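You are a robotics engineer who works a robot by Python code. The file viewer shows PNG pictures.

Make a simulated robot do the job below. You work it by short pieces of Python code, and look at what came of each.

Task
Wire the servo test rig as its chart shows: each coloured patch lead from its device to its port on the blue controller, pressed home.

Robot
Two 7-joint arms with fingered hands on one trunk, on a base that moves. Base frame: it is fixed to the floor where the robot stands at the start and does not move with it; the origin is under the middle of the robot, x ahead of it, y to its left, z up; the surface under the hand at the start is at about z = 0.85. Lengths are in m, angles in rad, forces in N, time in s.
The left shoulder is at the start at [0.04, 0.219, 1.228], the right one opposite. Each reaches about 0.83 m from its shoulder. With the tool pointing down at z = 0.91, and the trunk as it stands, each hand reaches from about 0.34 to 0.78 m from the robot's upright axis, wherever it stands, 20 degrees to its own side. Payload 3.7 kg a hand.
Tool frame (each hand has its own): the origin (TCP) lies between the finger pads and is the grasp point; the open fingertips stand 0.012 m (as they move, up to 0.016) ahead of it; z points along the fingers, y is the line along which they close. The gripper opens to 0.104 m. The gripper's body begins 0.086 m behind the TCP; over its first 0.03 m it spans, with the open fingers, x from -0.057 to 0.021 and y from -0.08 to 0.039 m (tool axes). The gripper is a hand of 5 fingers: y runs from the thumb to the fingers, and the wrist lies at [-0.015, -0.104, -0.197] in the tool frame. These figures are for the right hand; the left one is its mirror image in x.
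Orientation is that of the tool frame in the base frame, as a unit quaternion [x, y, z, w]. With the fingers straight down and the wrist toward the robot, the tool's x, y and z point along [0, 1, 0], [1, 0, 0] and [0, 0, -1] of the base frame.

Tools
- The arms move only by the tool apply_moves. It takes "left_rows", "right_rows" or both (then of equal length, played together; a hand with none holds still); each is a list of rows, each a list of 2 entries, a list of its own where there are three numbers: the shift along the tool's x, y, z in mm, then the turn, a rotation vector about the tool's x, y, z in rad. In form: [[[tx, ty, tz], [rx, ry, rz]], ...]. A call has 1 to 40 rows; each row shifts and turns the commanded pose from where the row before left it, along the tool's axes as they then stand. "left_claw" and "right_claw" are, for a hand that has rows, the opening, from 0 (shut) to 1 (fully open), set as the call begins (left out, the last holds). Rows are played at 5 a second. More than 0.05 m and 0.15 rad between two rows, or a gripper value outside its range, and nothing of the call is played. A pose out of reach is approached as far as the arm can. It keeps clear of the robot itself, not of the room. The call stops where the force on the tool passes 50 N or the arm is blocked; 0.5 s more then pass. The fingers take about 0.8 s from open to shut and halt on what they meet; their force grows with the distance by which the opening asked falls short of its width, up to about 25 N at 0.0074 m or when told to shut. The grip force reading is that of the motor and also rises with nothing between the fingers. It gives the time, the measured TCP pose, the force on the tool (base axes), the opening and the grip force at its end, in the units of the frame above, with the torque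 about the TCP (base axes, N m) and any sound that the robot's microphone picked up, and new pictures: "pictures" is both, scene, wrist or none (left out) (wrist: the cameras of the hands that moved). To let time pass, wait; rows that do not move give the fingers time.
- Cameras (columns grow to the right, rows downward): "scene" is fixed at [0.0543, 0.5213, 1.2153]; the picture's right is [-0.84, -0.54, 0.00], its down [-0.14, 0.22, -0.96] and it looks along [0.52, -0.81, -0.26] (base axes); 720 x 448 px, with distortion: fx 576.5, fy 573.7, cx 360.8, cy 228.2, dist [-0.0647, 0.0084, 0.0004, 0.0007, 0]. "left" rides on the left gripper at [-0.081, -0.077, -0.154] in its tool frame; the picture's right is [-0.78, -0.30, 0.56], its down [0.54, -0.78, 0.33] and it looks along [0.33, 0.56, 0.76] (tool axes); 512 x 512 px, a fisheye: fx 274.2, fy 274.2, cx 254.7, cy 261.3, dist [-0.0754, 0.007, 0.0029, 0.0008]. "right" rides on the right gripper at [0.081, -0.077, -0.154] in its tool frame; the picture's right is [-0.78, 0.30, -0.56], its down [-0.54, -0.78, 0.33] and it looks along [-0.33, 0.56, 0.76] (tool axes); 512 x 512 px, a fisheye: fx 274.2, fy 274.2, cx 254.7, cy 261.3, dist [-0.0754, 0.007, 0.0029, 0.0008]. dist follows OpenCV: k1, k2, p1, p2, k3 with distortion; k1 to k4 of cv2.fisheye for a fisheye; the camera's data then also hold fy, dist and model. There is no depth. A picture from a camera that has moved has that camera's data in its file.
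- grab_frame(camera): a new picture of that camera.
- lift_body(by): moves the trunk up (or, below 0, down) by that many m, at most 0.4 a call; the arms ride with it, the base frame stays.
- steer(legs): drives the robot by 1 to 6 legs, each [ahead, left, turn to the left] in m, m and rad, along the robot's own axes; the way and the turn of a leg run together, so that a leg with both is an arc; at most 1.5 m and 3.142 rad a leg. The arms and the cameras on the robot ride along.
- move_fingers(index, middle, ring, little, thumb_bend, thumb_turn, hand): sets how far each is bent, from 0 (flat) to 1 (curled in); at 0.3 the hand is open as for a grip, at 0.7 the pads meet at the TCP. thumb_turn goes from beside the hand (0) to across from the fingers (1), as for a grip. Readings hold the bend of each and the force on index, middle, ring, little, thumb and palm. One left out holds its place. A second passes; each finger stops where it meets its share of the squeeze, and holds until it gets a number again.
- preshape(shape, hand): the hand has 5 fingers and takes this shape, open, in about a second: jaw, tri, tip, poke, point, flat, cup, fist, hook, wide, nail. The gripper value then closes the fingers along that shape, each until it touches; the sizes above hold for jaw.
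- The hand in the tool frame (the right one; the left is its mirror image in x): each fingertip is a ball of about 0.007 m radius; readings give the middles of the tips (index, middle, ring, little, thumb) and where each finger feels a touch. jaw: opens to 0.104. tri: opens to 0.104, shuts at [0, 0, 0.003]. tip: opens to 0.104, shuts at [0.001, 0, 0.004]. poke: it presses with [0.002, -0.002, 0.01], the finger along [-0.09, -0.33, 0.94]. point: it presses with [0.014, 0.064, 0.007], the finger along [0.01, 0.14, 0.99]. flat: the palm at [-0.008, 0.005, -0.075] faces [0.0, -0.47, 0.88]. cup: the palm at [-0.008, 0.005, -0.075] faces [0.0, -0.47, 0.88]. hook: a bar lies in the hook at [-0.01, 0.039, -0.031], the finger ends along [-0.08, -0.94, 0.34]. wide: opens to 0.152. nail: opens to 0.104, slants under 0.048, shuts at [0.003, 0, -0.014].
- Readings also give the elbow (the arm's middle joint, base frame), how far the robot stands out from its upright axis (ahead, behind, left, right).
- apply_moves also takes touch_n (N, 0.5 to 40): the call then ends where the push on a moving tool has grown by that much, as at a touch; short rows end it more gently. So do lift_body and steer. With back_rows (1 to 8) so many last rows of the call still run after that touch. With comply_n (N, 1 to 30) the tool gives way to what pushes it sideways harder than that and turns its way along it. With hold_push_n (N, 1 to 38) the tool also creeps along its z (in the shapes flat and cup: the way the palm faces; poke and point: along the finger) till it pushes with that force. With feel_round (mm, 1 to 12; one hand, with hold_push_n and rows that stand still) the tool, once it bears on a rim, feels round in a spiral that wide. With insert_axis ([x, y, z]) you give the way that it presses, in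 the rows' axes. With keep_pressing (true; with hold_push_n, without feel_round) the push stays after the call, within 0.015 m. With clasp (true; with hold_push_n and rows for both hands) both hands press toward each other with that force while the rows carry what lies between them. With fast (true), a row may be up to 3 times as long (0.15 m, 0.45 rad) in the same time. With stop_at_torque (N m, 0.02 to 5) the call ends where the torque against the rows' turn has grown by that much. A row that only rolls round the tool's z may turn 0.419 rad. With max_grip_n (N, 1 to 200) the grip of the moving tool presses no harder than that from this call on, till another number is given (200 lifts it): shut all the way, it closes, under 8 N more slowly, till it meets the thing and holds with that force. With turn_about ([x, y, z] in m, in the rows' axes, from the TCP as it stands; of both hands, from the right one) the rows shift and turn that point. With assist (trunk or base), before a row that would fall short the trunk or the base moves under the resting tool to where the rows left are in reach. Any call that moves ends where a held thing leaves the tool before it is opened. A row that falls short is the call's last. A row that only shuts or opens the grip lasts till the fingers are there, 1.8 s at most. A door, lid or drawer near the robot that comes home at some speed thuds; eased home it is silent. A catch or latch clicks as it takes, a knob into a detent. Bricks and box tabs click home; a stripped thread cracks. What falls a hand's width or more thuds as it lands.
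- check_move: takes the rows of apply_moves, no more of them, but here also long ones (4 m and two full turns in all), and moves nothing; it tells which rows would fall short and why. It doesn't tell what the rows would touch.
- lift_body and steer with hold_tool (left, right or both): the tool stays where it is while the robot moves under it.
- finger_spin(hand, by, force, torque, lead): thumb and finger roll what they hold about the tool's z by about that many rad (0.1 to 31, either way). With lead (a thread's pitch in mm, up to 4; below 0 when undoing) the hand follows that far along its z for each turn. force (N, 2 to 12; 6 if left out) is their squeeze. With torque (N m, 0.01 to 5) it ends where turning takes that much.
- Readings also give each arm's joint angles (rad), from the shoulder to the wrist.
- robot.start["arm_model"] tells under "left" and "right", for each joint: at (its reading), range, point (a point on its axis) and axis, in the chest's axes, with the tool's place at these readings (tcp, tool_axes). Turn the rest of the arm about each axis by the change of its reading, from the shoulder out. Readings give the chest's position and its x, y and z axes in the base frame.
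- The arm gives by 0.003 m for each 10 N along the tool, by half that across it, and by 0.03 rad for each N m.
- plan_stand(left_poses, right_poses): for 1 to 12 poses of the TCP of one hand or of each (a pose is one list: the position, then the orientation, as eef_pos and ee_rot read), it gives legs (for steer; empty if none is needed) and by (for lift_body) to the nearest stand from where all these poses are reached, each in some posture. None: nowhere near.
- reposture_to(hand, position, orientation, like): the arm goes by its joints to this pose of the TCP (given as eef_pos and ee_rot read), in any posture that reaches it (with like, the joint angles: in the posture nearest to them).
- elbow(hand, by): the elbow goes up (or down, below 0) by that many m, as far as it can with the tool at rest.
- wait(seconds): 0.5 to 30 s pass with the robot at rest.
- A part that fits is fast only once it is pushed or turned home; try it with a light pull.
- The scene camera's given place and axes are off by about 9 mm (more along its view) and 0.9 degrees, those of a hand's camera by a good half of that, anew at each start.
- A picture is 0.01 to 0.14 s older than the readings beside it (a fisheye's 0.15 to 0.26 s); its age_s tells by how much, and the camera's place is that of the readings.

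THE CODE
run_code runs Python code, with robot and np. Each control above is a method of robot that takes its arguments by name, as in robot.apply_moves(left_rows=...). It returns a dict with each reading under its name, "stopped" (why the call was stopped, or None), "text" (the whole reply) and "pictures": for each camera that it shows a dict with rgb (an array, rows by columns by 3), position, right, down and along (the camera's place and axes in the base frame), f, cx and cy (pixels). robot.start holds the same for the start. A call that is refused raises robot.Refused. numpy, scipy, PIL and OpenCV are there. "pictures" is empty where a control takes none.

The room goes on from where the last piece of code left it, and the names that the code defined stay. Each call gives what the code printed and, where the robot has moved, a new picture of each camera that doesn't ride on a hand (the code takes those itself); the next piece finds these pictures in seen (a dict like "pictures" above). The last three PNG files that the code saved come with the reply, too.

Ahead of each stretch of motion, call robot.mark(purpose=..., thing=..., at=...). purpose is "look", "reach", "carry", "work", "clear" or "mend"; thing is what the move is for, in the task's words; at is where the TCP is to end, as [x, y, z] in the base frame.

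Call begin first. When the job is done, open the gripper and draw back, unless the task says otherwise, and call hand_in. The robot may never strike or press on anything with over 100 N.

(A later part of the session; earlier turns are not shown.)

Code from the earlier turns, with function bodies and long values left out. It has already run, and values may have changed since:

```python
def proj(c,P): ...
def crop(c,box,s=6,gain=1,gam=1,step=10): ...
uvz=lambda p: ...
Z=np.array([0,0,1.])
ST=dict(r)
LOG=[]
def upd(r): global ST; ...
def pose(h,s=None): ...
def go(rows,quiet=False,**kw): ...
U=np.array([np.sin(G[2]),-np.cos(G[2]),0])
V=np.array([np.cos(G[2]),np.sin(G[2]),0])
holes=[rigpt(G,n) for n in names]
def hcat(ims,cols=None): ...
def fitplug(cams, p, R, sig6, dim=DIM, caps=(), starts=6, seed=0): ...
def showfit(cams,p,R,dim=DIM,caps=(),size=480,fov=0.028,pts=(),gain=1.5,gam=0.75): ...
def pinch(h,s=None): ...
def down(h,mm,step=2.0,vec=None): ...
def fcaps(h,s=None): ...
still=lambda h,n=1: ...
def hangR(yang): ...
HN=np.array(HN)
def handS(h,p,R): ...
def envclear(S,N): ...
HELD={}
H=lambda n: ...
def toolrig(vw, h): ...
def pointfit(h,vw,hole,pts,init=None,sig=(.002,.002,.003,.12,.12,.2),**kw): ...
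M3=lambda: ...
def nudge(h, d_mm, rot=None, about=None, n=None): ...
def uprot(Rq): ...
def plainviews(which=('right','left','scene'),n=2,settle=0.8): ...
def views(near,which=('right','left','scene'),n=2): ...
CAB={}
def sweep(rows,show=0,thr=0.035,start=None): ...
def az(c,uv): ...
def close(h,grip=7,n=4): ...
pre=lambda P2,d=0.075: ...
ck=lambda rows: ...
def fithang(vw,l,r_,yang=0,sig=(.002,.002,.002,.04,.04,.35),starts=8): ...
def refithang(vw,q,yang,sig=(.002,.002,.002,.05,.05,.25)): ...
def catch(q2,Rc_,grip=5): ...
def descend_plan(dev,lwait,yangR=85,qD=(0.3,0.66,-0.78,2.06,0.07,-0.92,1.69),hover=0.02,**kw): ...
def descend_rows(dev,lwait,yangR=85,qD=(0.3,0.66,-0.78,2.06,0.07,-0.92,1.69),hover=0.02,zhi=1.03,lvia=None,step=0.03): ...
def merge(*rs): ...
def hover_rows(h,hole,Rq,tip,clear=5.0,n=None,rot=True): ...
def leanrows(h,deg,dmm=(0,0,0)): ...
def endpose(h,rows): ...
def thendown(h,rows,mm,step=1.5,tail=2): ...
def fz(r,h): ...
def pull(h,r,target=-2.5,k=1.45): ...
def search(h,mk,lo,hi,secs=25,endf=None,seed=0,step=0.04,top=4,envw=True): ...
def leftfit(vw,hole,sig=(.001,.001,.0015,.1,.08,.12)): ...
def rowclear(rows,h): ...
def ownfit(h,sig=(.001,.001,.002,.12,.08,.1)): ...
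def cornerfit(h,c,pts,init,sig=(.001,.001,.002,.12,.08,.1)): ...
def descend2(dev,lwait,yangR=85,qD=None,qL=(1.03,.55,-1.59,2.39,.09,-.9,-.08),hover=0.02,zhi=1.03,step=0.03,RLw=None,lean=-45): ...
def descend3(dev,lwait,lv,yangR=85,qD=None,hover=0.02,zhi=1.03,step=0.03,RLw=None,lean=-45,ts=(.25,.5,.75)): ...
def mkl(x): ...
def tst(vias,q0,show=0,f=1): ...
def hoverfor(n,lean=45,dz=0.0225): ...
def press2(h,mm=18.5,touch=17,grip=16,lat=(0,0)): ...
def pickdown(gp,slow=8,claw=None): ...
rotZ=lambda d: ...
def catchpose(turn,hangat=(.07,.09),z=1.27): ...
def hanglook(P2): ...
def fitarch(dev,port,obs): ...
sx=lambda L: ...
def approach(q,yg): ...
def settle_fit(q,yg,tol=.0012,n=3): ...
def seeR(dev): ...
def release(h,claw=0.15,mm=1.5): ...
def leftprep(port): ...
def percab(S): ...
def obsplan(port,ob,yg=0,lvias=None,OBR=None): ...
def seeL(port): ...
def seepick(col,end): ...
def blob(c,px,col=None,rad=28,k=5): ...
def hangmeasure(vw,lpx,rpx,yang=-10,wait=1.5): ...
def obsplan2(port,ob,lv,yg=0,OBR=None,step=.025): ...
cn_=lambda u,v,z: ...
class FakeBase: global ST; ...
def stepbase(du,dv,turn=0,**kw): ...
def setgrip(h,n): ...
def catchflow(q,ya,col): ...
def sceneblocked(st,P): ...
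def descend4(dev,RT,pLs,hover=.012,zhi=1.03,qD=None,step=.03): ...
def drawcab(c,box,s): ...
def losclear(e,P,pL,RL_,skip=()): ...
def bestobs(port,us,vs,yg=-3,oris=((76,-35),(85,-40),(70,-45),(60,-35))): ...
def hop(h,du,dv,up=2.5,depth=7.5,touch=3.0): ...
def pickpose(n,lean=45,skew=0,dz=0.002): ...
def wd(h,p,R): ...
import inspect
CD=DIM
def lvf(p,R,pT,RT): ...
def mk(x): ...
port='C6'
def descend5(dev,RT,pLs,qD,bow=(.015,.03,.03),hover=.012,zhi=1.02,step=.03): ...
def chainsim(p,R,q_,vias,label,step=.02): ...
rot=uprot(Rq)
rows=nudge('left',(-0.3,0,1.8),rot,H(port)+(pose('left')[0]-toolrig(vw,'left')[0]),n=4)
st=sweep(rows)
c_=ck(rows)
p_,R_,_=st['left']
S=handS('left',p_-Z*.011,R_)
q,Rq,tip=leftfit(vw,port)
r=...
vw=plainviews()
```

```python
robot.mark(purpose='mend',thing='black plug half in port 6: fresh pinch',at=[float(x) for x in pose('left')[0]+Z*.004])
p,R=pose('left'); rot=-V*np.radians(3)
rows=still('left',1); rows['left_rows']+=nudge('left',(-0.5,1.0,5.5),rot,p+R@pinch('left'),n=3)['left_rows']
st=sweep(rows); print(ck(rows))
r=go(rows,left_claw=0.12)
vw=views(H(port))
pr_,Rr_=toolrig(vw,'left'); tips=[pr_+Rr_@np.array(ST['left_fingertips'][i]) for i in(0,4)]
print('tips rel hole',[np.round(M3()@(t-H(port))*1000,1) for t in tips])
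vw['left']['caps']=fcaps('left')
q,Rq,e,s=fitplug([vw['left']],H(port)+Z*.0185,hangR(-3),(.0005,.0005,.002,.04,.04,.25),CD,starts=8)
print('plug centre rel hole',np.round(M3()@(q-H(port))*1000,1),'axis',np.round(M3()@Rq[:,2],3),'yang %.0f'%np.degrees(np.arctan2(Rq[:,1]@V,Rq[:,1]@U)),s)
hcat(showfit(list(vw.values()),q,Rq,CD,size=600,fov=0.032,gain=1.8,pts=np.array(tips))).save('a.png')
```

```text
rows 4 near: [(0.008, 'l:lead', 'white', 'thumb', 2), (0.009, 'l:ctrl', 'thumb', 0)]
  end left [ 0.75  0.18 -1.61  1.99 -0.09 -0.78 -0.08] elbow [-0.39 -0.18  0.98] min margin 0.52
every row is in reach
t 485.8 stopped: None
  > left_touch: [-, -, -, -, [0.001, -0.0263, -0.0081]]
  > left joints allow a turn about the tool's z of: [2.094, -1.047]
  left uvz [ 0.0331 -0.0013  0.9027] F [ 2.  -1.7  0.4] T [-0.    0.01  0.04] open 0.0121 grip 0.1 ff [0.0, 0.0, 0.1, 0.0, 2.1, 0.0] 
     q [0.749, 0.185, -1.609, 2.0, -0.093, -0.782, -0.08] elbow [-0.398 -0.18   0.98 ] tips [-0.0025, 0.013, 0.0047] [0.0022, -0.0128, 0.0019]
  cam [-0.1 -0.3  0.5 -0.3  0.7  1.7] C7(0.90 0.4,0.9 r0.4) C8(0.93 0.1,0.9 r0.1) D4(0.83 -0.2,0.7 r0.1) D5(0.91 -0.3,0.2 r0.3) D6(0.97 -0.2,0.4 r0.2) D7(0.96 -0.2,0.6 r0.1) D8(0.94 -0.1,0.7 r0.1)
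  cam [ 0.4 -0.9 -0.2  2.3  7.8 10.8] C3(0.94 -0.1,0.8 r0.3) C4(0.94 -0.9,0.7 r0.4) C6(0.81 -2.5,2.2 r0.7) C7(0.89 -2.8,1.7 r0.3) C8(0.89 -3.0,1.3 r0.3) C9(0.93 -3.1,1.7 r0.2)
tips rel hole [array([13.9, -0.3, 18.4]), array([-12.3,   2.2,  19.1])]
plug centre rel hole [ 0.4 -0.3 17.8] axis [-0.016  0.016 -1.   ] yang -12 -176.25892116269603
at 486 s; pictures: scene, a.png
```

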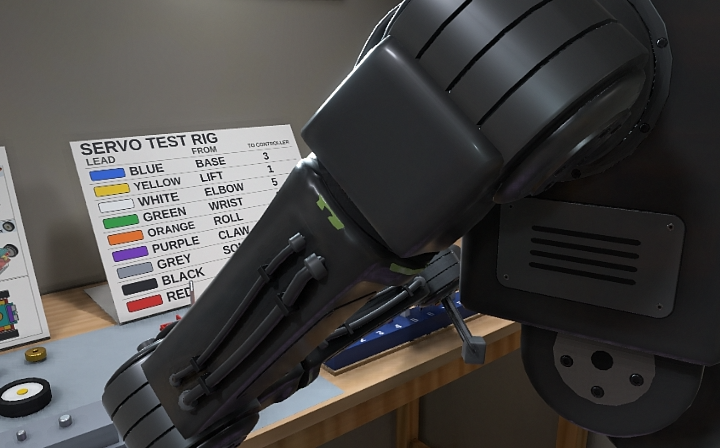

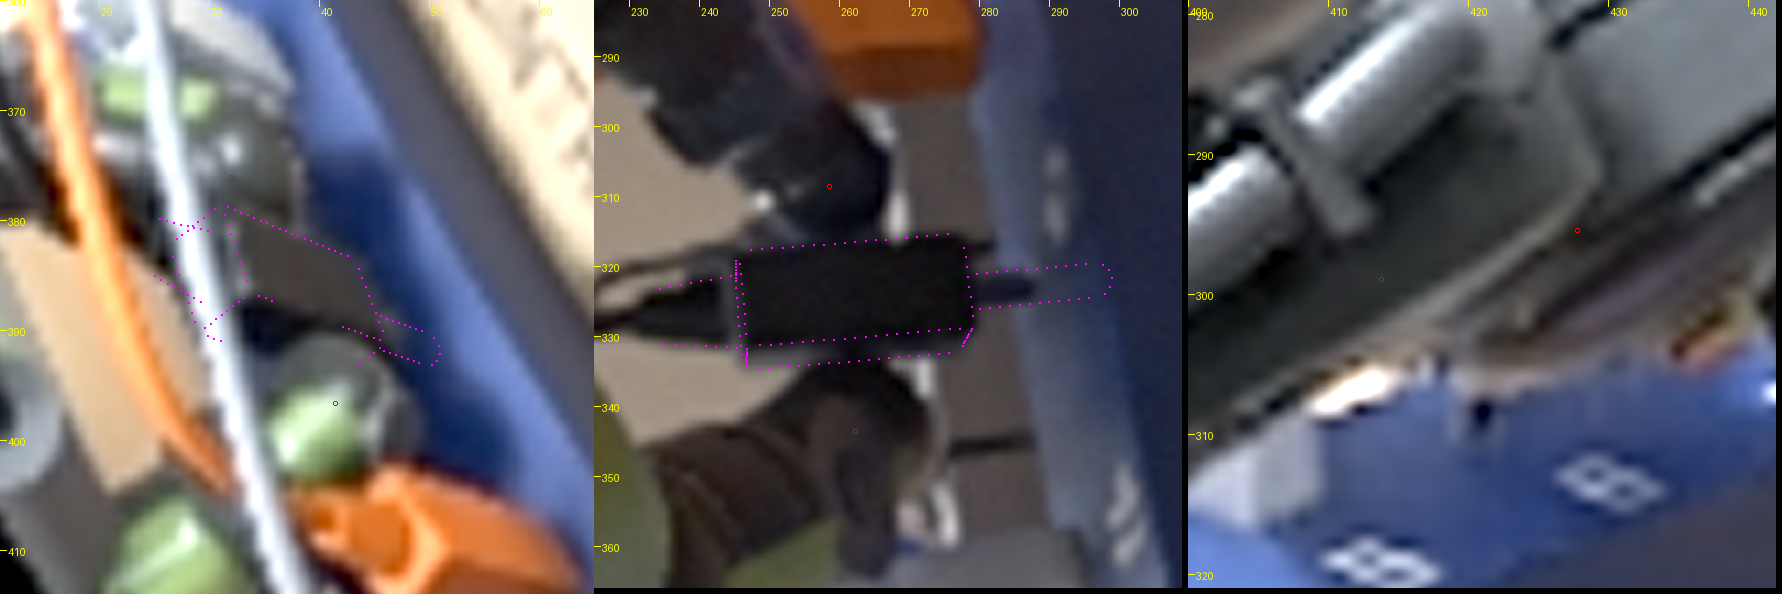

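```python
p,R=pose('left')
rows=nudge('left',(-0.2,-0.6,3.5),Z*np.radians(5),p+R@pinch('left'),n=2); st=sweep(rows); print(ck(rows))
r=go(rows,quiet=True); print(r['left_finger forces'],r['left_fingertips'][0],r['left_fingertips'][4])
r=close('left',16,4)
vw=views(H(port))
pr_,Rr_=toolrig(vw,'left'); tips=[pr_+Rr_@np.array(ST['left_fingertips'][i]) for i in(0,4)]
print('tips rel hole',[np.round(M3()@(t-H(port))*1000,1) for t in tips])
tc=ST['left_touch']; print('contacts',[np.round(M3()@(pr_+Rr_@np.array(tc[i])-H(port))*1000,1) for i in(0,4)], 'F uvz',np.round(M3()@np.array(r['left_mean force']),1))
vw['left']['caps']=fcaps('left')
q,Rq,e,s=fitplug([vw['left']],H(port)+Z*.0178,hangR(0),(.001,.001,.001,.06,.06,.25),CD,starts=8)
print('plug centre rel hole',np.round(M3()@(q-H(port))*1000,1),'axis',np.round(M3()@Rq[:,2],3),'yang %.0f'%np.degrees(np.arctan2(Rq[:,1]@V,Rq[:,1]@U)),s)
hcat(showfit(list(vw.values()),q,Rq,CD,size=600,fov=0.032,gain=1.8,pts=np.array(tips))).save('a.png')
```

```text
rows 2 near: [(0.007, 'l:lead', 'white', 'thumb', 0), (0.013, 'l:ctrl', 'thumb', 0)]
  end left [ 0.69  0.15 -1.59  2.   -0.17 -0.88 -0.06] elbow [-0.38 -0.19  0.97] min margin 0.51
every row is in reach
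[0.0, 0.0, 0.0, 0.0, 0.0, 0.0] [-0.0025, 0.013, 0.0047] [0.0031, -0.0158, 0.0029]
left open 0.0032 ff [16.5, 0.1, 0.0, 0.0, 16.6, 0.0] tips [-0.0008, 0.0088, 0.0056] [0.002, -0.0112, 0.0027] F [0.05, -0.26, 0.16] ['left_touch: [[-0.0017, 0.0048, 0.0035], -, -, -, [0.0003, -0.0066, 0.003]]']
  cam [-0.2 -0.4  0.7  0.4  0.8  0.9] C6(0.73 -2.2,-7.9 r9.0) C7(0.79 0.6,1.4 r0.8) C8(0.93 0.1,1.1 r0.3) D4(0.81 -0.3,0.8 r0.1) D5(0.92 -0.3,0.6 r0.1) D6(0.97 -0.2,0.8 r0.0) D7(0.96 -0.2,0.8 r0.1) D8(0.93 -0.2,0.8 r0.1)
  cam [ 0.8 -0.6 -1.1  0.9  2.7  1.8] C3(0.96 -1.9,-0.2 r0.1) C4(0.93 -2.1,-0.2 r0.3) C5(0.81 -2.2,0.8 r0.4) C6(0.88 -2.3,1.1 r0.4) C7(0.90 -2.0,0.4 r0.6) C8(0.92 -2.2,1.3 r0.3) C9(0.91 -1.9,1.1 r0.0)
tips rel hole [array([ 9.2,  2.8, 23.6]), array([-11.2,   1.8,  23.7])]
contacts [array([ 5.2,  0.5, 23.4]), array([-6.3,  1.1, 23. ])] F uvz [0.2 0.1 0.2]
plug centre rel hole [-0.1 -0.  17.5] axis [ 0.017 -0.002 -1.   ] yang -1 -182.35154422426228
at 488 s; pictures: scene, a.png
```

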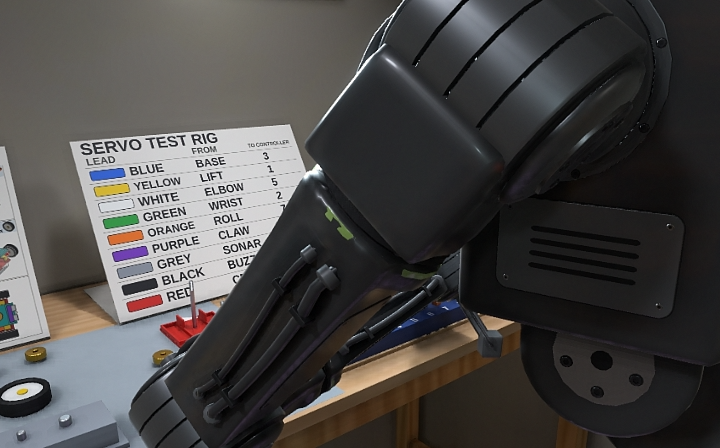

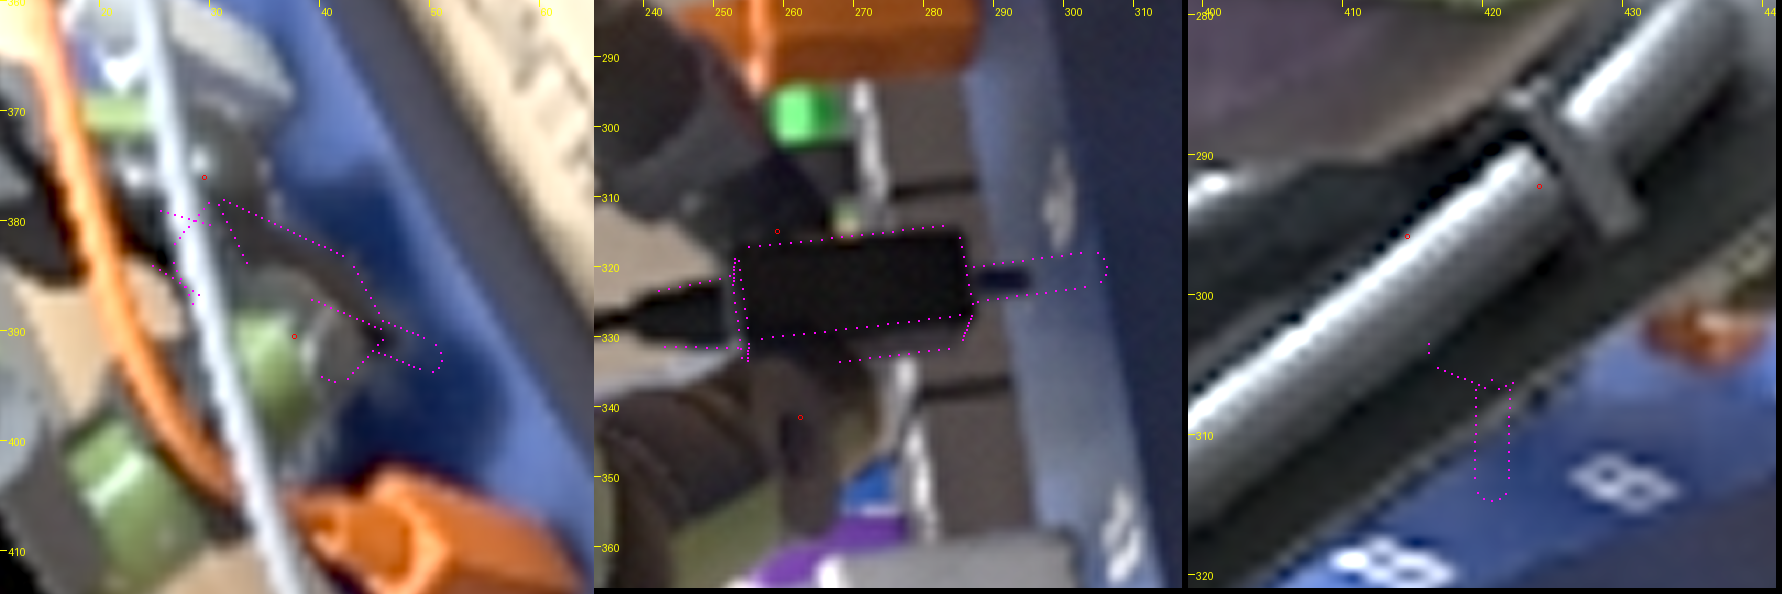

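```python
robot.mark(purpose='work',thing='black plug into port 6',at=[float(x) for x in pose('left')[0]-Z*.0065])
r=press2('left',14,17,16,(-0.5,0.2))
if 'snap' in r['text']: r=pull('left',r,k=1.45)
vw=plainviews()
hcat([crop(vw['left'],(235,285,315,365),9,gain=1.7,step=10),crop(vw['right'],(10,360,65,415),13,gain=1.6,step=5)]).save('c.png')
```

```text
t 491.0 stopped: None
  > left_mean force: [0.17, 0.17, 10.43]
  > left_touch: [[0.0, 0.0067, 0.0053], -, -, -, [0.0014, -0.0044, 0.0029]]
  > right_mean force: [0.03, -0.24, 0.05]
  > left joints allow a turn about the tool's z of: [1.92, -1.222]
  > heard: snap
  left uvz [ 0.032  -0.001   0.8994] F [-0.9  0.3 11.4] T [ 0.05 -0.03  0.01] open 0.0032 grip 15.5 ff [16.2, 0.0, 0.0, 0.0, 16.7, 0.1] 
     q [0.672, 0.152, -1.592, 1.986, -0.194, -0.859, -0.054] elbow [-0.382 -0.198  0.966] tips [-0.0008, 0.0088, 0.0056] [0.0027, -0.0102, 0.0017]
went [-0.1 -1.  -7.5]
  from 10.4 N up 8.9: force [2.02, -1.41, 0.24] rose 0.8 []
  from 0.2 N up 1.9: force [1.44, -0.72, -0.18] rose 2.1 []
  from -0.2 N up 1.6: force [0.03, 0.52, -1.18] rose 5.1 []
at 495 s; pictures: scene, c.png
```

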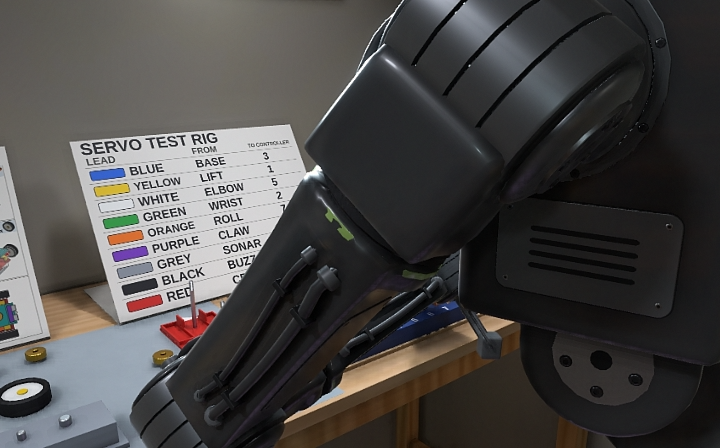

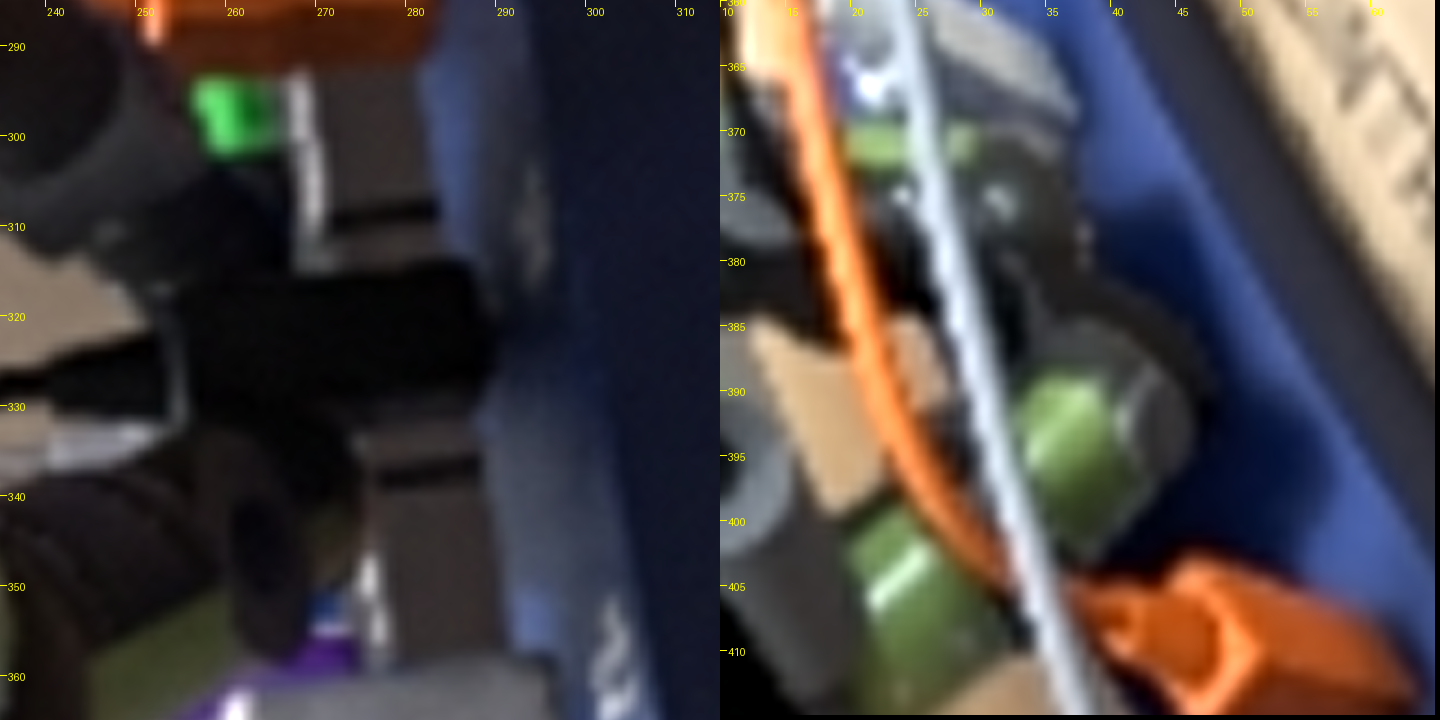

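```python
print(ST['text'][:1800])
vw=views(H(port))
pr_,Rr_=toolrig(vw,'left'); tips=[pr_+Rr_@np.array(ST['left_fingertips'][i]) for i in(0,4)]
print('tips rel hole',[np.round(M3()@(t-H(port))*1000,1) for t in tips],'TCP',uvz(pr_),uvz(pose('left')[0]))
vw['left']['caps']=fcaps('left')
q,Rq,e,s=fitplug([vw['left']],H(port)+Z*.0125,hangR(0),(.0005,.0005,.003,.04,.04,.2),CD,starts=8)
print('plug centre rel hole',np.round(M3()@(q-H(port))*1000,1),'axis',np.round(M3()@Rq[:,2],3),s)
hcat(showfit(list(vw.values())[:2],q,Rq,CD,size=800,fov=0.025,gain=2.5,pts=np.array([H(port)]))).save('a.png')
crop(vw['left'],(270,300,310,345),22,gain=3.5,step=5).save('b.png')
```

```text
time: 494.9
left_eef_pos: [0.4187, -0.1662, 0.9045]
left_ee_rot: [0.89, -0.076, 0.426, 0.143]
left_contact_force: [0.6, 0.7, -1.3]
left_mean force: [0.03, 0.52, -1.18]
left_torque: [0.05, -0.01, 0.0]
left_opening: 0.0032
left_gripper_force: 16.3
left_shape: tip
left_bend: [0.67, 1.0, 1.0, 1.0, 0.67, 1.0]
left_finger forces: [15.6, 0.0, 0.0, 0.1, 16.2, 0.0]
left_fingertips: [[-0.0021, 0.0088, 0.0048], [0.0096, -0.002, -0.0592], [0.0249, -0.0033, -0.0657], [0.0376, -0.0069, -0.0702], [0.0002, -0.0104, 0.0027]]
left_touch: [[-0.0015, 0.0048, 0.004], -, -, -, [-0.0004, -0.0054, 0.0028]]
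left_joint angles: [0.688, 0.145, -1.587, 2.005, -0.162, -0.892, -0.066]
left_elbow: [0.3582, 0.2864, 0.9662]
right_eef_pos: [0.5717, -0.3458, 0.9508]
right_ee_rot: [0.654, 0.694, 0.208, -0.217]
right_contact_force: [-0.1, -1.0, -0.2]
right_mean force: [0.22, 0.14, -0.07]
right_torque: [0.0, -0.04, -0.02]
right_opening: 0.0156
right_gripper_force: 0.0
right_shape: tip
right_bend: [0.63, 0.93, 0.95, 0.96, 0.64, 1.0]
right_finger forces: [0.0, 0.0, 0.1, 0.1, 0.0, 0.1]
right_fingertips: [[0.0009, 0.0154, 0.0037], [-0.008, -0.0046, -0.0475], [-0.025, -0.006, -0.0552], [-0.0365, -0.0079, -0.0618], [0.001, -0.0162, 0.0023]]
right_joint angles: [0.812, 1.47, -1.089, 1.623, 2.211, -0.66, -0.154]
right_elbow: [0.1926, -0.4924, 1.1897]
left joints allow a turn about the tool's z of: [1.92, -1.222]
trunk travel left (down, up): [-0.45, 0.021]
robot x, y, heading: [0.1112, 0.0435, -0.008]
stands out: [0.508, 0.306, 0.302, 0.597]
chest position: [0.1147, 0.0384, 1.2137]
chest axes: [[1.0, -0.0094, -0.0018], [0.0095, 1.0, 0.0027], [0.0018, -0.0027, 1.0]]
  cam [-0.3 -0.3  0.7  0.2  0.8  0.9] C6(0.85 -1.3,-7.2 r8.0) C7(0.94 0.2,1.0 r0.4) C8(0.93 0.1,1.1 r0.3) D4(0.82 -0.3,0.7 r0.2) D5(0.93 -0.3,0.4 r0.2) D6(0.97 -0.2,0.7 r0.0) D7(0.97 -0.2,0.8 r0.1) D8(0.93 -0.2,0.8 r0.1)
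  cam [ 0.9 -1.2 -0.4  1.7  1.1  0.1] C3(0.96 -2.2,1.7 r0.1) C4(0.93 -2.2,1.7 r0.2) C6(0.74 -2.0,1.4 r0.9) C7(0.89 -1.9,2.7 r0.5) C8(0.93 -1.5,2.2 r0.1) C9(0.89 -1.4,1.8 r0.1)
tips rel hole [array([ 9.1,  2. , 19.6]), array([-10.3,   1.3,  19. ])] TCP [ 0.0317 -0.0007  0.9024] [0.0308 0.0005 0.9036]
plug centre rel hole [-0.4  0.  12.7] axis [ 0.013 -0.016 -1.   ] -144.4482377444936
at 495 s; pictures: a.png, b.png
```

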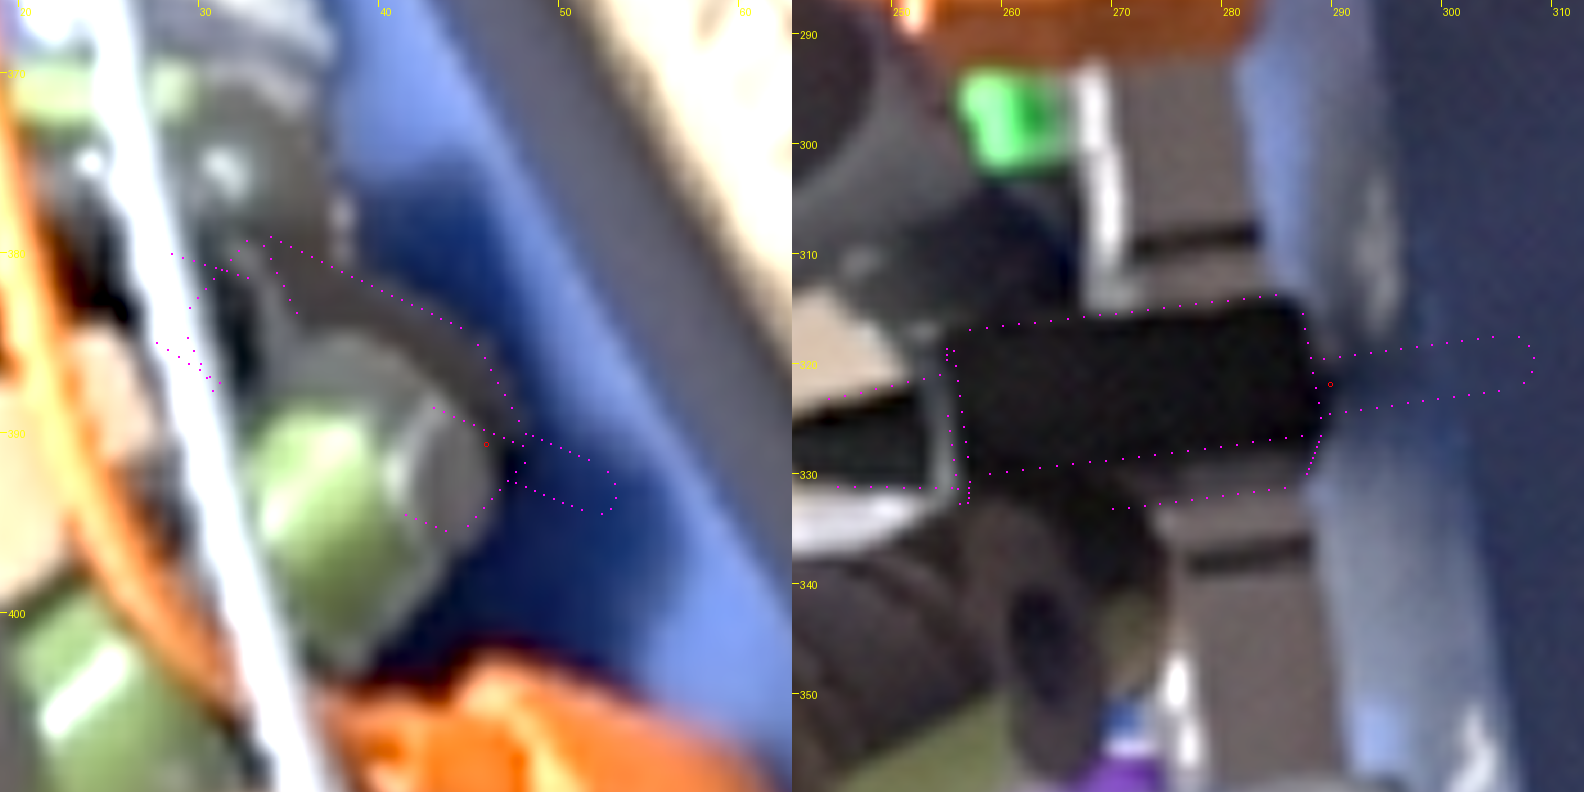

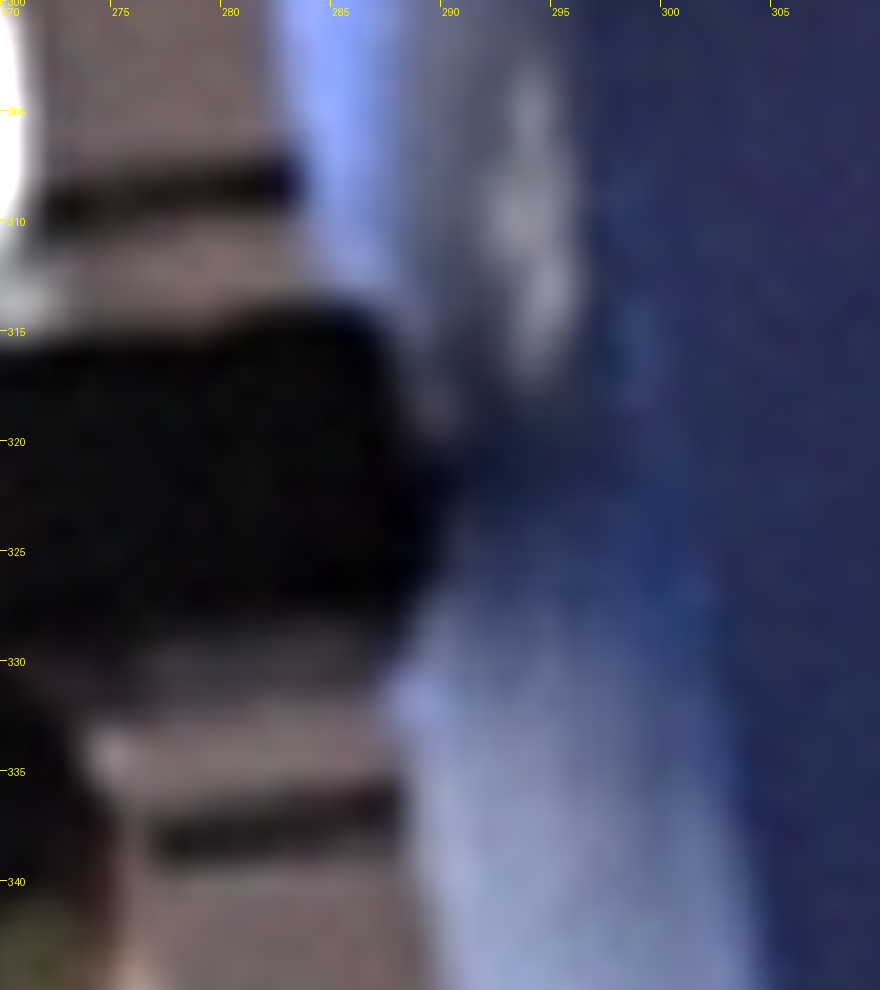

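```python
def plugheight(port,z0=.0125,save='a.png',yg=0):
    vw=views(H(port)); vw['left']['caps']=fcaps('left')
    q,Rq,e,s=fitplug([vw['left']],H(port)+Z*z0,hangR(yg),(.0007,.0007,.003,.04,.04,.2),CD,starts=8)
    pr_,Rr_=toolrig(vw,'left')
    print('plug centre rel hole',np.round(M3()@(q-H(port))*1000,1),'axis',np.round(M3()@Rq[:,2],3),'score %.0f'%s,'TCP',uvz(pr_),uvz(pose('left')[0]))
    hcat(showfit(list(vw.values())[:2],q,Rq,CD,size=700,fov=0.028,gain=2.5,pts=np.array([H(port)]))).save(save); return vw,q,Rq
rows=down('left',-2.5,1.5); rows['left_rows']+=still('left',3)['left_rows']; r=go(rows)
vw,q,Rq=plugheight(port,.014)
```

```text
t 496.6 stopped: None
  > left_mean force: [0.16, -0.2, 0.19]
  > left_touch: [[0.0005, 0.0048, 0.0036], -, -, -, [0.0007, -0.0056, 0.0028]]
  > right_mean force: [0.07, 0.05, -0.41]
  > left joints allow a turn about the tool's z of: [1.92, -1.222]
  left uvz [ 0.0319 -0.0024  0.9075] F [0.4 0.3 1.8] T [ 0.04 -0.02  0.03] open 0.0035 grip 15.9 ff [15.9, 0.0, 0.1, 0.0, 15.4, 0.1] 
     q [0.689, 0.147, -1.583, 2.016, -0.159, -0.899, -0.068] elbow [-0.381 -0.19   0.968] tips [-0.0021, 0.0088, 0.0052] [0.003, -0.0117, 0.003]
  cam [-0.2 -0.3  0.7 -0.1  0.8  1.9] C7(0.93 0.2,1.0 r0.2) C8(0.93 0.1,1.1 r0.2) D4(0.82 -0.3,0.7 r0.1) D5(0.92 -0.3,0.4 r0.3) D6(0.97 -0.2,0.7 r0.1) D7(0.97 -0.2,0.8 r0.1) D8(0.93 -0.2,0.8 r0.1)
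  cam [ 1.  -0.2 -1.4  2.3  2.2  1.4] C3(0.95 -2.3,-0.3 r0.2) C4(0.93 -2.4,-0.4 r0.2) C5(0.80 -2.6,0.7 r0.5) C6(0.91 -2.6,0.3 r0.2) C7(0.93 -2.3,0.6 r0.2) C8(0.96 -2.3,1.1 r0.2) C9(0.94 -1.9,1.8 r0.7)
plug centre rel hole [-0.1 -0.2 19.7] axis [ 0.016  0.014 -1.   ] score -173 TCP [ 0.0317 -0.0023  0.9078] [ 0.0321 -0.0009  0.9091]
at 497 s; pictures: scene, a.png
```

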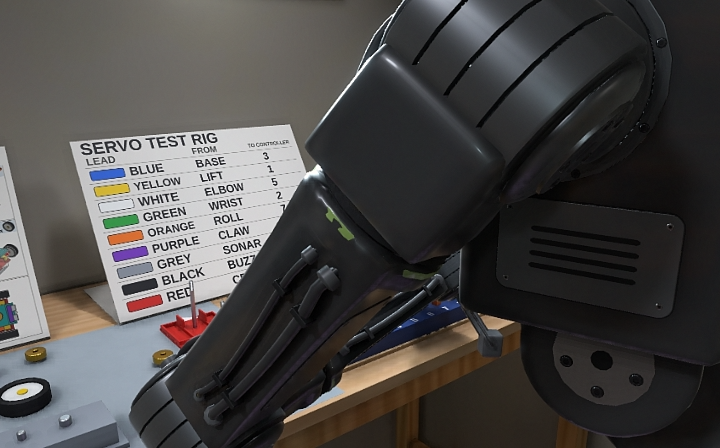

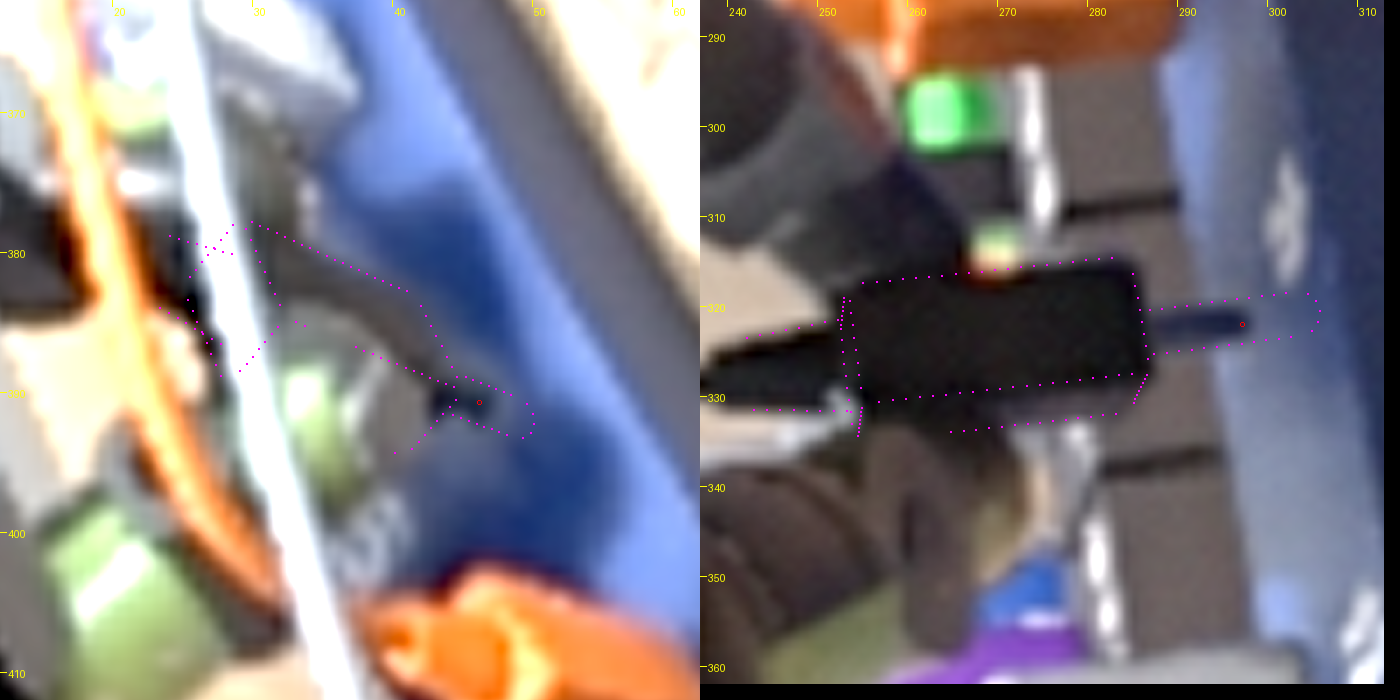

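```python
pr_,Rr_=toolrig(vw,'left'); HELD['left']=(Rr_.T@(q-pr_),Rr_.T@Rq)
robot.mark(purpose='work',thing='black plug at port 6: lift clear and press home again',at=[float(x) for x in pose('left')[0]-Z*.009])
rows=down('left',-9,3.0); r=go(rows)
vw,q,Rq,tip=seeL(port)
```

```text
t 497.6 stopped: None
  > left_touch: [[0.0003, 0.0048, 0.0044], -, -, -, [0.0016, -0.0056, 0.0037]]
  > left joints allow a turn about the tool's z of: [1.92, -1.222]
  > heard: pop
  left uvz [ 0.0309 -0.0012  0.916 ] F [ 0.4 -0.5  0.7] T [0.01 0.01 0.02] open 0.0035 grip 15.9 ff [15.8, 0.1, 0.0, 0.0, 15.9, 0.0] 
     q [0.702, 0.147, -1.578, 2.033, -0.14, -0.916, -0.073] elbow [-0.384 -0.187  0.971] tips [-0.0021, 0.0088, 0.0052] [0.003, -0.0117, 0.003]
  cam [-0.4 -0.5  0.5  0.6  0.1  1.4] C7(0.96 0.4,1.2 r0.1) C8(0.93 0.4,1.2 r0.1) D4(0.82 0.2,1.1 r0.3) D5(0.92 0.1,0.7 r0.3) D6(0.97 0.2,0.9 r0.1) D7(0.96 0.3,1.1 r0.1) D8(0.94 0.3,1.1 r0.1)
  cam [ 0.2 -0.4 -0.5  1.   0.5  0.2] C3(0.94 -0.6,0.2 r0.1) C4(0.93 -0.6,0.2 r0.1) C5(0.75 -0.5,0.7 r0.2) C6(0.94 -0.7,0.8 r0.2) C7(0.95 -0.6,0.7 r0.1) C8(0.95 -0.4,0.8 r0.1) C9(0.94 -0.4,1.1 r0.2)
left plug: change [-0.5 -0.3 -0.5] [ 0.2 -1.2  0.5] score -190 | axis [ 0.013 -0.008 -1.   ] | tip-hole mm [-1.6 -1.3  0.4] | in tool [-5.1 -1.6  5.8] [-0.79 -0.18  0.59]
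left axis [ 0.013 -0.008 -1.   ] | tip-hole mm [-1.6 -1.3  0.4] | in tool [-5.1 -1.6  5.8] [-0.79 -0.18  0.59] y [-0.19  0.98  0.05]
at 498 s; pictures: scene, a.png, b.png
```

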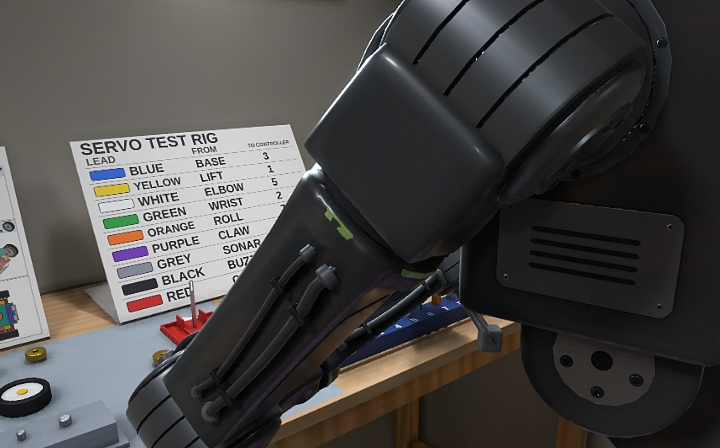

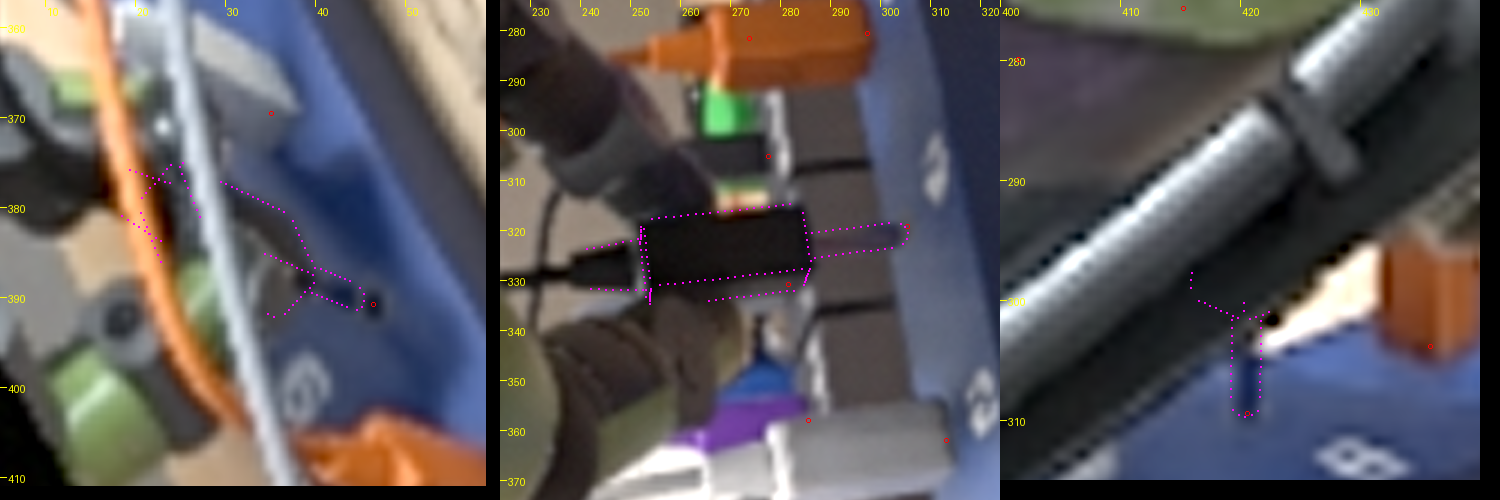

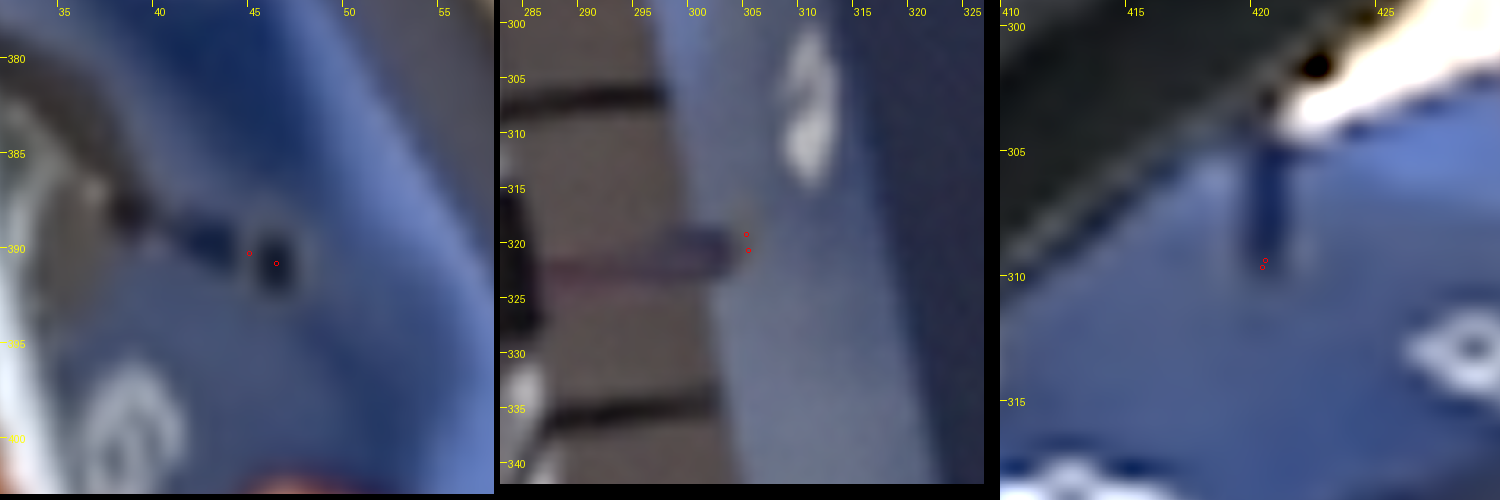

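```python
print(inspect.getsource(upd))
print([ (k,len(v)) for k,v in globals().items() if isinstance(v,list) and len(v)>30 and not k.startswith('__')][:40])
print([k for k in dir(robot) if not k.startswith('__')])
q,Rq,tip=pointfit('left',vw,port,[('right','tip',(43.6,390.0),.5),('left','tip',(302.3,321.0),.6),('left','neck',(285.5,323.3),.8),('scene','tip',(420.5,308.0),.6),('left','rear',(253.0,326.8),1.0),('left','boot',(239,328.5),1.0)],sig=(.002,.002,.003,.04,.04,.1),store=False)
```

```text
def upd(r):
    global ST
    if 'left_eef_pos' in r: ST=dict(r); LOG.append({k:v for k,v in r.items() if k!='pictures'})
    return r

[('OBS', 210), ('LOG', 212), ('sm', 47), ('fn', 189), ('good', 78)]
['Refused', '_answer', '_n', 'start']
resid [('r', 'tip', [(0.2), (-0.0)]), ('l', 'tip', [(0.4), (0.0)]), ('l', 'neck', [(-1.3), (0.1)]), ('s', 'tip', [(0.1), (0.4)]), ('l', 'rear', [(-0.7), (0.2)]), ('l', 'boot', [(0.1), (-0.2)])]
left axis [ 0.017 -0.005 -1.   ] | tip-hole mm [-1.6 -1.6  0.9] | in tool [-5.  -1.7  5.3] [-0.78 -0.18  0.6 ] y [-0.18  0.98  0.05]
at 498 s; pictures: a.png
```

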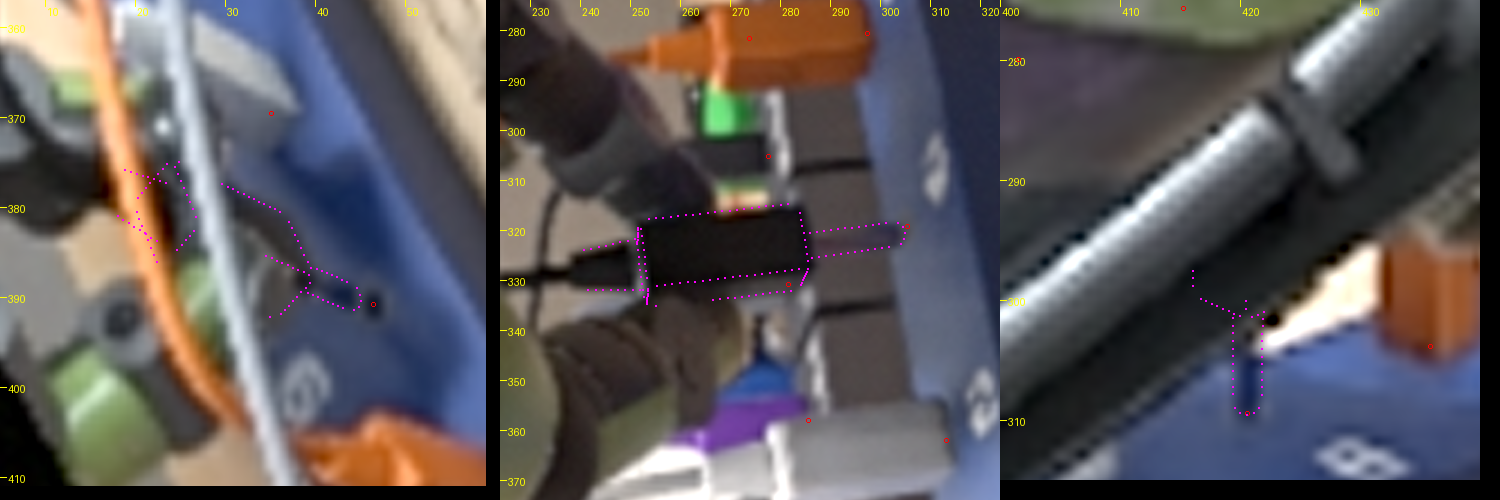

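```python
for i,r_ in enumerate(LOG):
    hd=[l for l in r_['text'].split('\n') if l.startswith('heard')]
    if hd:
        print('---',i,hd)
        for j in range(i,min(i+6,len(LOG))):
            a=LOG[j]; out=[]
            for h in('left','right'):
                P=uvz(np.array(a[h+'_eef_pos']))
                if P[2]<0.925 and abs(P[0])<.15 and P[1]<.13 and max(a[h+'_finger forces'])>3: out.append('%s u%.3f v%.3f z%.4f Fz %s (%.1f)'%(h[0],*P,(a.get(h+'_mean force') or [0,0,None])[2],a[h+'_contact_force'][2]))
            if not out: break
            print('   t%.1f'%a['time'],out,[l for l in a['text'].split('\n') if l.startswith('heard')])
```

```text
--- 21 ['heard: snap']
   t46.7 ['r u-0.122 v0.107 z0.8925 Fz None (10.4)'] ['heard: snap']
   t48.2 ['r u-0.121 v0.107 z0.8952 Fz 2.05 (1.9)'] []
   t49.3 ['r u-0.123 v0.106 z0.8956 Fz -4.48 (-3.5)'] []
--- 31 ['heard: snap']
   t66.0 ['l u-0.063 v-0.006 z0.8913 Fz 12.38 (12.3)'] ['heard: snap']
   t67.7 ['l u-0.064 v-0.006 z0.8951 Fz -4.43 (-5.9)'] []
--- 49 ['heard: snap']
   t110.6 ['r u-0.089 v0.107 z0.8928 Fz 14.14 (3.0)'] ['heard: snap']
   t112.6 ['r u-0.088 v0.108 z0.9070 Fz -0.34 (0.1)'] ['heard: pop']
   t114.2 ['r u-0.088 v0.108 z0.9094 Fz 0.48 (0.7)'] []
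   t115.1 ['r u-0.088 v0.107 z0.9106 Fz -0.27 (0.4)'] []
   t117.0 ['r u-0.091 v0.107 z0.9097 Fz None (1.2)'] []
   t118.8 ['r u-0.090 v0.108 z0.9090 Fz None (0.5)'] []
--- 50 ['heard: pop']
   t112.6 ['r u-0.088 v0.108 z0.9070 Fz -0.34 (0.1)'] ['heard: pop']
   t114.2 ['r u-0.088 v0.108 z0.9094 Fz 0.48 (0.7)'] []
   t115.1 ['r u-0.088 v0.107 z0.9106 Fz -0.27 (0.4)'] []
   t117.0 ['r u-0.091 v0.107 z0.9097 Fz None (1.2)'] []
   t118.8 ['r u-0.090 v0.108 z0.9090 Fz None (0.5)'] []
   t121.2 ['r u-0.089 v0.108 z0.9025 Fz 7.05 (7.0)'] []
--- 57 ['heard: snap']
   t125.8 ['r u-0.089 v0.109 z0.8936 Fz 14.01 (14.4)'] ['heard: snap']
   t127.3 ['r u-0.088 v0.107 z0.8965 Fz -0.1 (-0.2)'] []
   t128.4 ['r u-0.088 v0.108 z0.8969 Fz -2.42 (-2.6)'] []
--- 64 ['heard: snap']
   t140.1 ['l u-0.128 v-0.002 z0.8948 Fz 12.21 (12.6)'] ['heard: snap']
   t141.6 ['l u-0.128 v-0.001 z0.8982 Fz 0.3 (0.5)'] []
   t142.5 ['l u-0.129 v-0.001 z0.8987 Fz -3.77 (-3.8)'] []
--- 80 ['heard: snap']
   t181.7 ['r u-0.058 v0.106 z0.8913 Fz 14.02 (13.5)'] ['heard: snap']
   t183.2 ['r u-0.058 v0.106 z0.8925 Fz -1.84 (-1.4)'] []
--- 87 ['heard: snap']
   t197.2 ['l u0.003 v-0.001 z0.8950 Fz 14.61 (15.6)'] ['heard: snap']
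   t198.6 ['l u0.002 v-0.002 z0.8967 Fz 2.29 (2.1)'] []
   t199.7 ['l u0.002 v-0.001 z0.8994 Fz -4.31 (-5.4)'] []
--- 102 ['heard: snap']
   t238.4 ['r u-0.025 v0.106 z0.8916 Fz 14.72 (15.3)'] ['heard: snap']
   t239.9 ['r u-0.026 v0.106 z0.8936 Fz -2.23 (-2.7)'] []
--- 107 ['heard: snap']
   t249.9 ['l u-0.092 v-0.004 z0.8943 Fz 13.6 (13.5)'] ['heard: snap']
   t251.4 ['l u-0.095 v-0.002 z0.8986 Fz -2.8 (-3.5)'] []
--- 121 ['heard: snap']
   t290.3 ['r u0.007 v0.106 z0.8955 Fz 13.76 (12.5)'] ['heard: snap']
   t291.8 ['r u0.005 v0.106 z0.8983 Fz -2.97 (-3.8)'] []
--- 129 ['heard: snap']
   t308.1 ['l u0.066 v-0.005 z0.8961 Fz 11.04 (12.2)'] ['heard: snap']
   t309.6 ['l u0.064 v-0.003 z0.8982 Fz -0.73 (-1.3)'] []
   t310.5 ['l u0.064 v-0.003 z0.8987 Fz -2.73 (-3.1)'] []
--- 147 ['heard: snap']
   t353.1 ['r u0.039 v0.107 z0.8934 Fz 11.38 (10.9)'] ['heard: snap']
   t354.9 ['r u0.039 v0.107 z0.8965 Fz 0.31 (-0.6)'] []
   t356.4 ['r u0.038 v0.109 z0.8987 Fz -2.14 (0.0)'] []
--- 155 ['heard: snap']
   t368.6 ['l u-0.034 v-0.006 z0.8930 Fz 13.02 (13.0)'] ['heard: snap']
   t370.3 ['l u-0.032 v-0.005 z0.8957 Fz 0.73 (1.1)'] []
   t371.2 ['l u-0.032 v-0.005 z0.8967 Fz -5.16 (-6.6)'] []
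--- 171 ['heard: snap']
   t409.7 ['r u0.070 v0.106 z0.8966 Fz 9.79 (9.7)'] ['heard: snap']
   t411.3 ['r u0.068 v0.107 z0.8989 Fz -3.93 (-4.2)'] []
--- 176 ['heard: snap']
   t422.5 ['l u0.095 v-0.004 z0.8966 Fz 9.9 (9.9)'] ['heard: snap']
   t423.8 ['l u0.095 v-0.002 z0.9001 Fz -2.61 (-3.7)'] []
--- 193 ['heard: snap']
   t464.0 ['r u0.103 v0.105 z0.8918 Fz 10.83 (11.9)'] ['heard: snap']
   t465.7 ['r u0.104 v0.108 z0.8965 Fz -4.94 (-5.4)'] []
--- 206 ['heard: snap']
   t491.0 ['l u0.032 v-0.001 z0.8994 Fz 10.43 (11.4)'] ['heard: snap']
   t492.3 ['l u0.032 v-0.002 z0.9002 Fz 0.24 (-1.2)'] []
   t493.2 ['l u0.033 v-0.002 z0.9015 Fz -0.18 (-0.7)'] []
   t494.9 ['l u0.033 v-0.002 z0.9045 Fz -1.18 (-1.3)'] []
   t496.6 ['l u0.032 v-0.002 z0.9075 Fz 0.19 (1.8)'] []
   t497.6 ['l u0.031 v-0.001 z0.9160 Fz None (0.7)'] ['heard: pop']
--- 211 ['heard: pop']
   t497.6 ['l u0.031 v-0.001 z0.9160 Fz None (0.7)'] ['heard: pop']
at 498 s; pictures: none, as the robot has not moved
```

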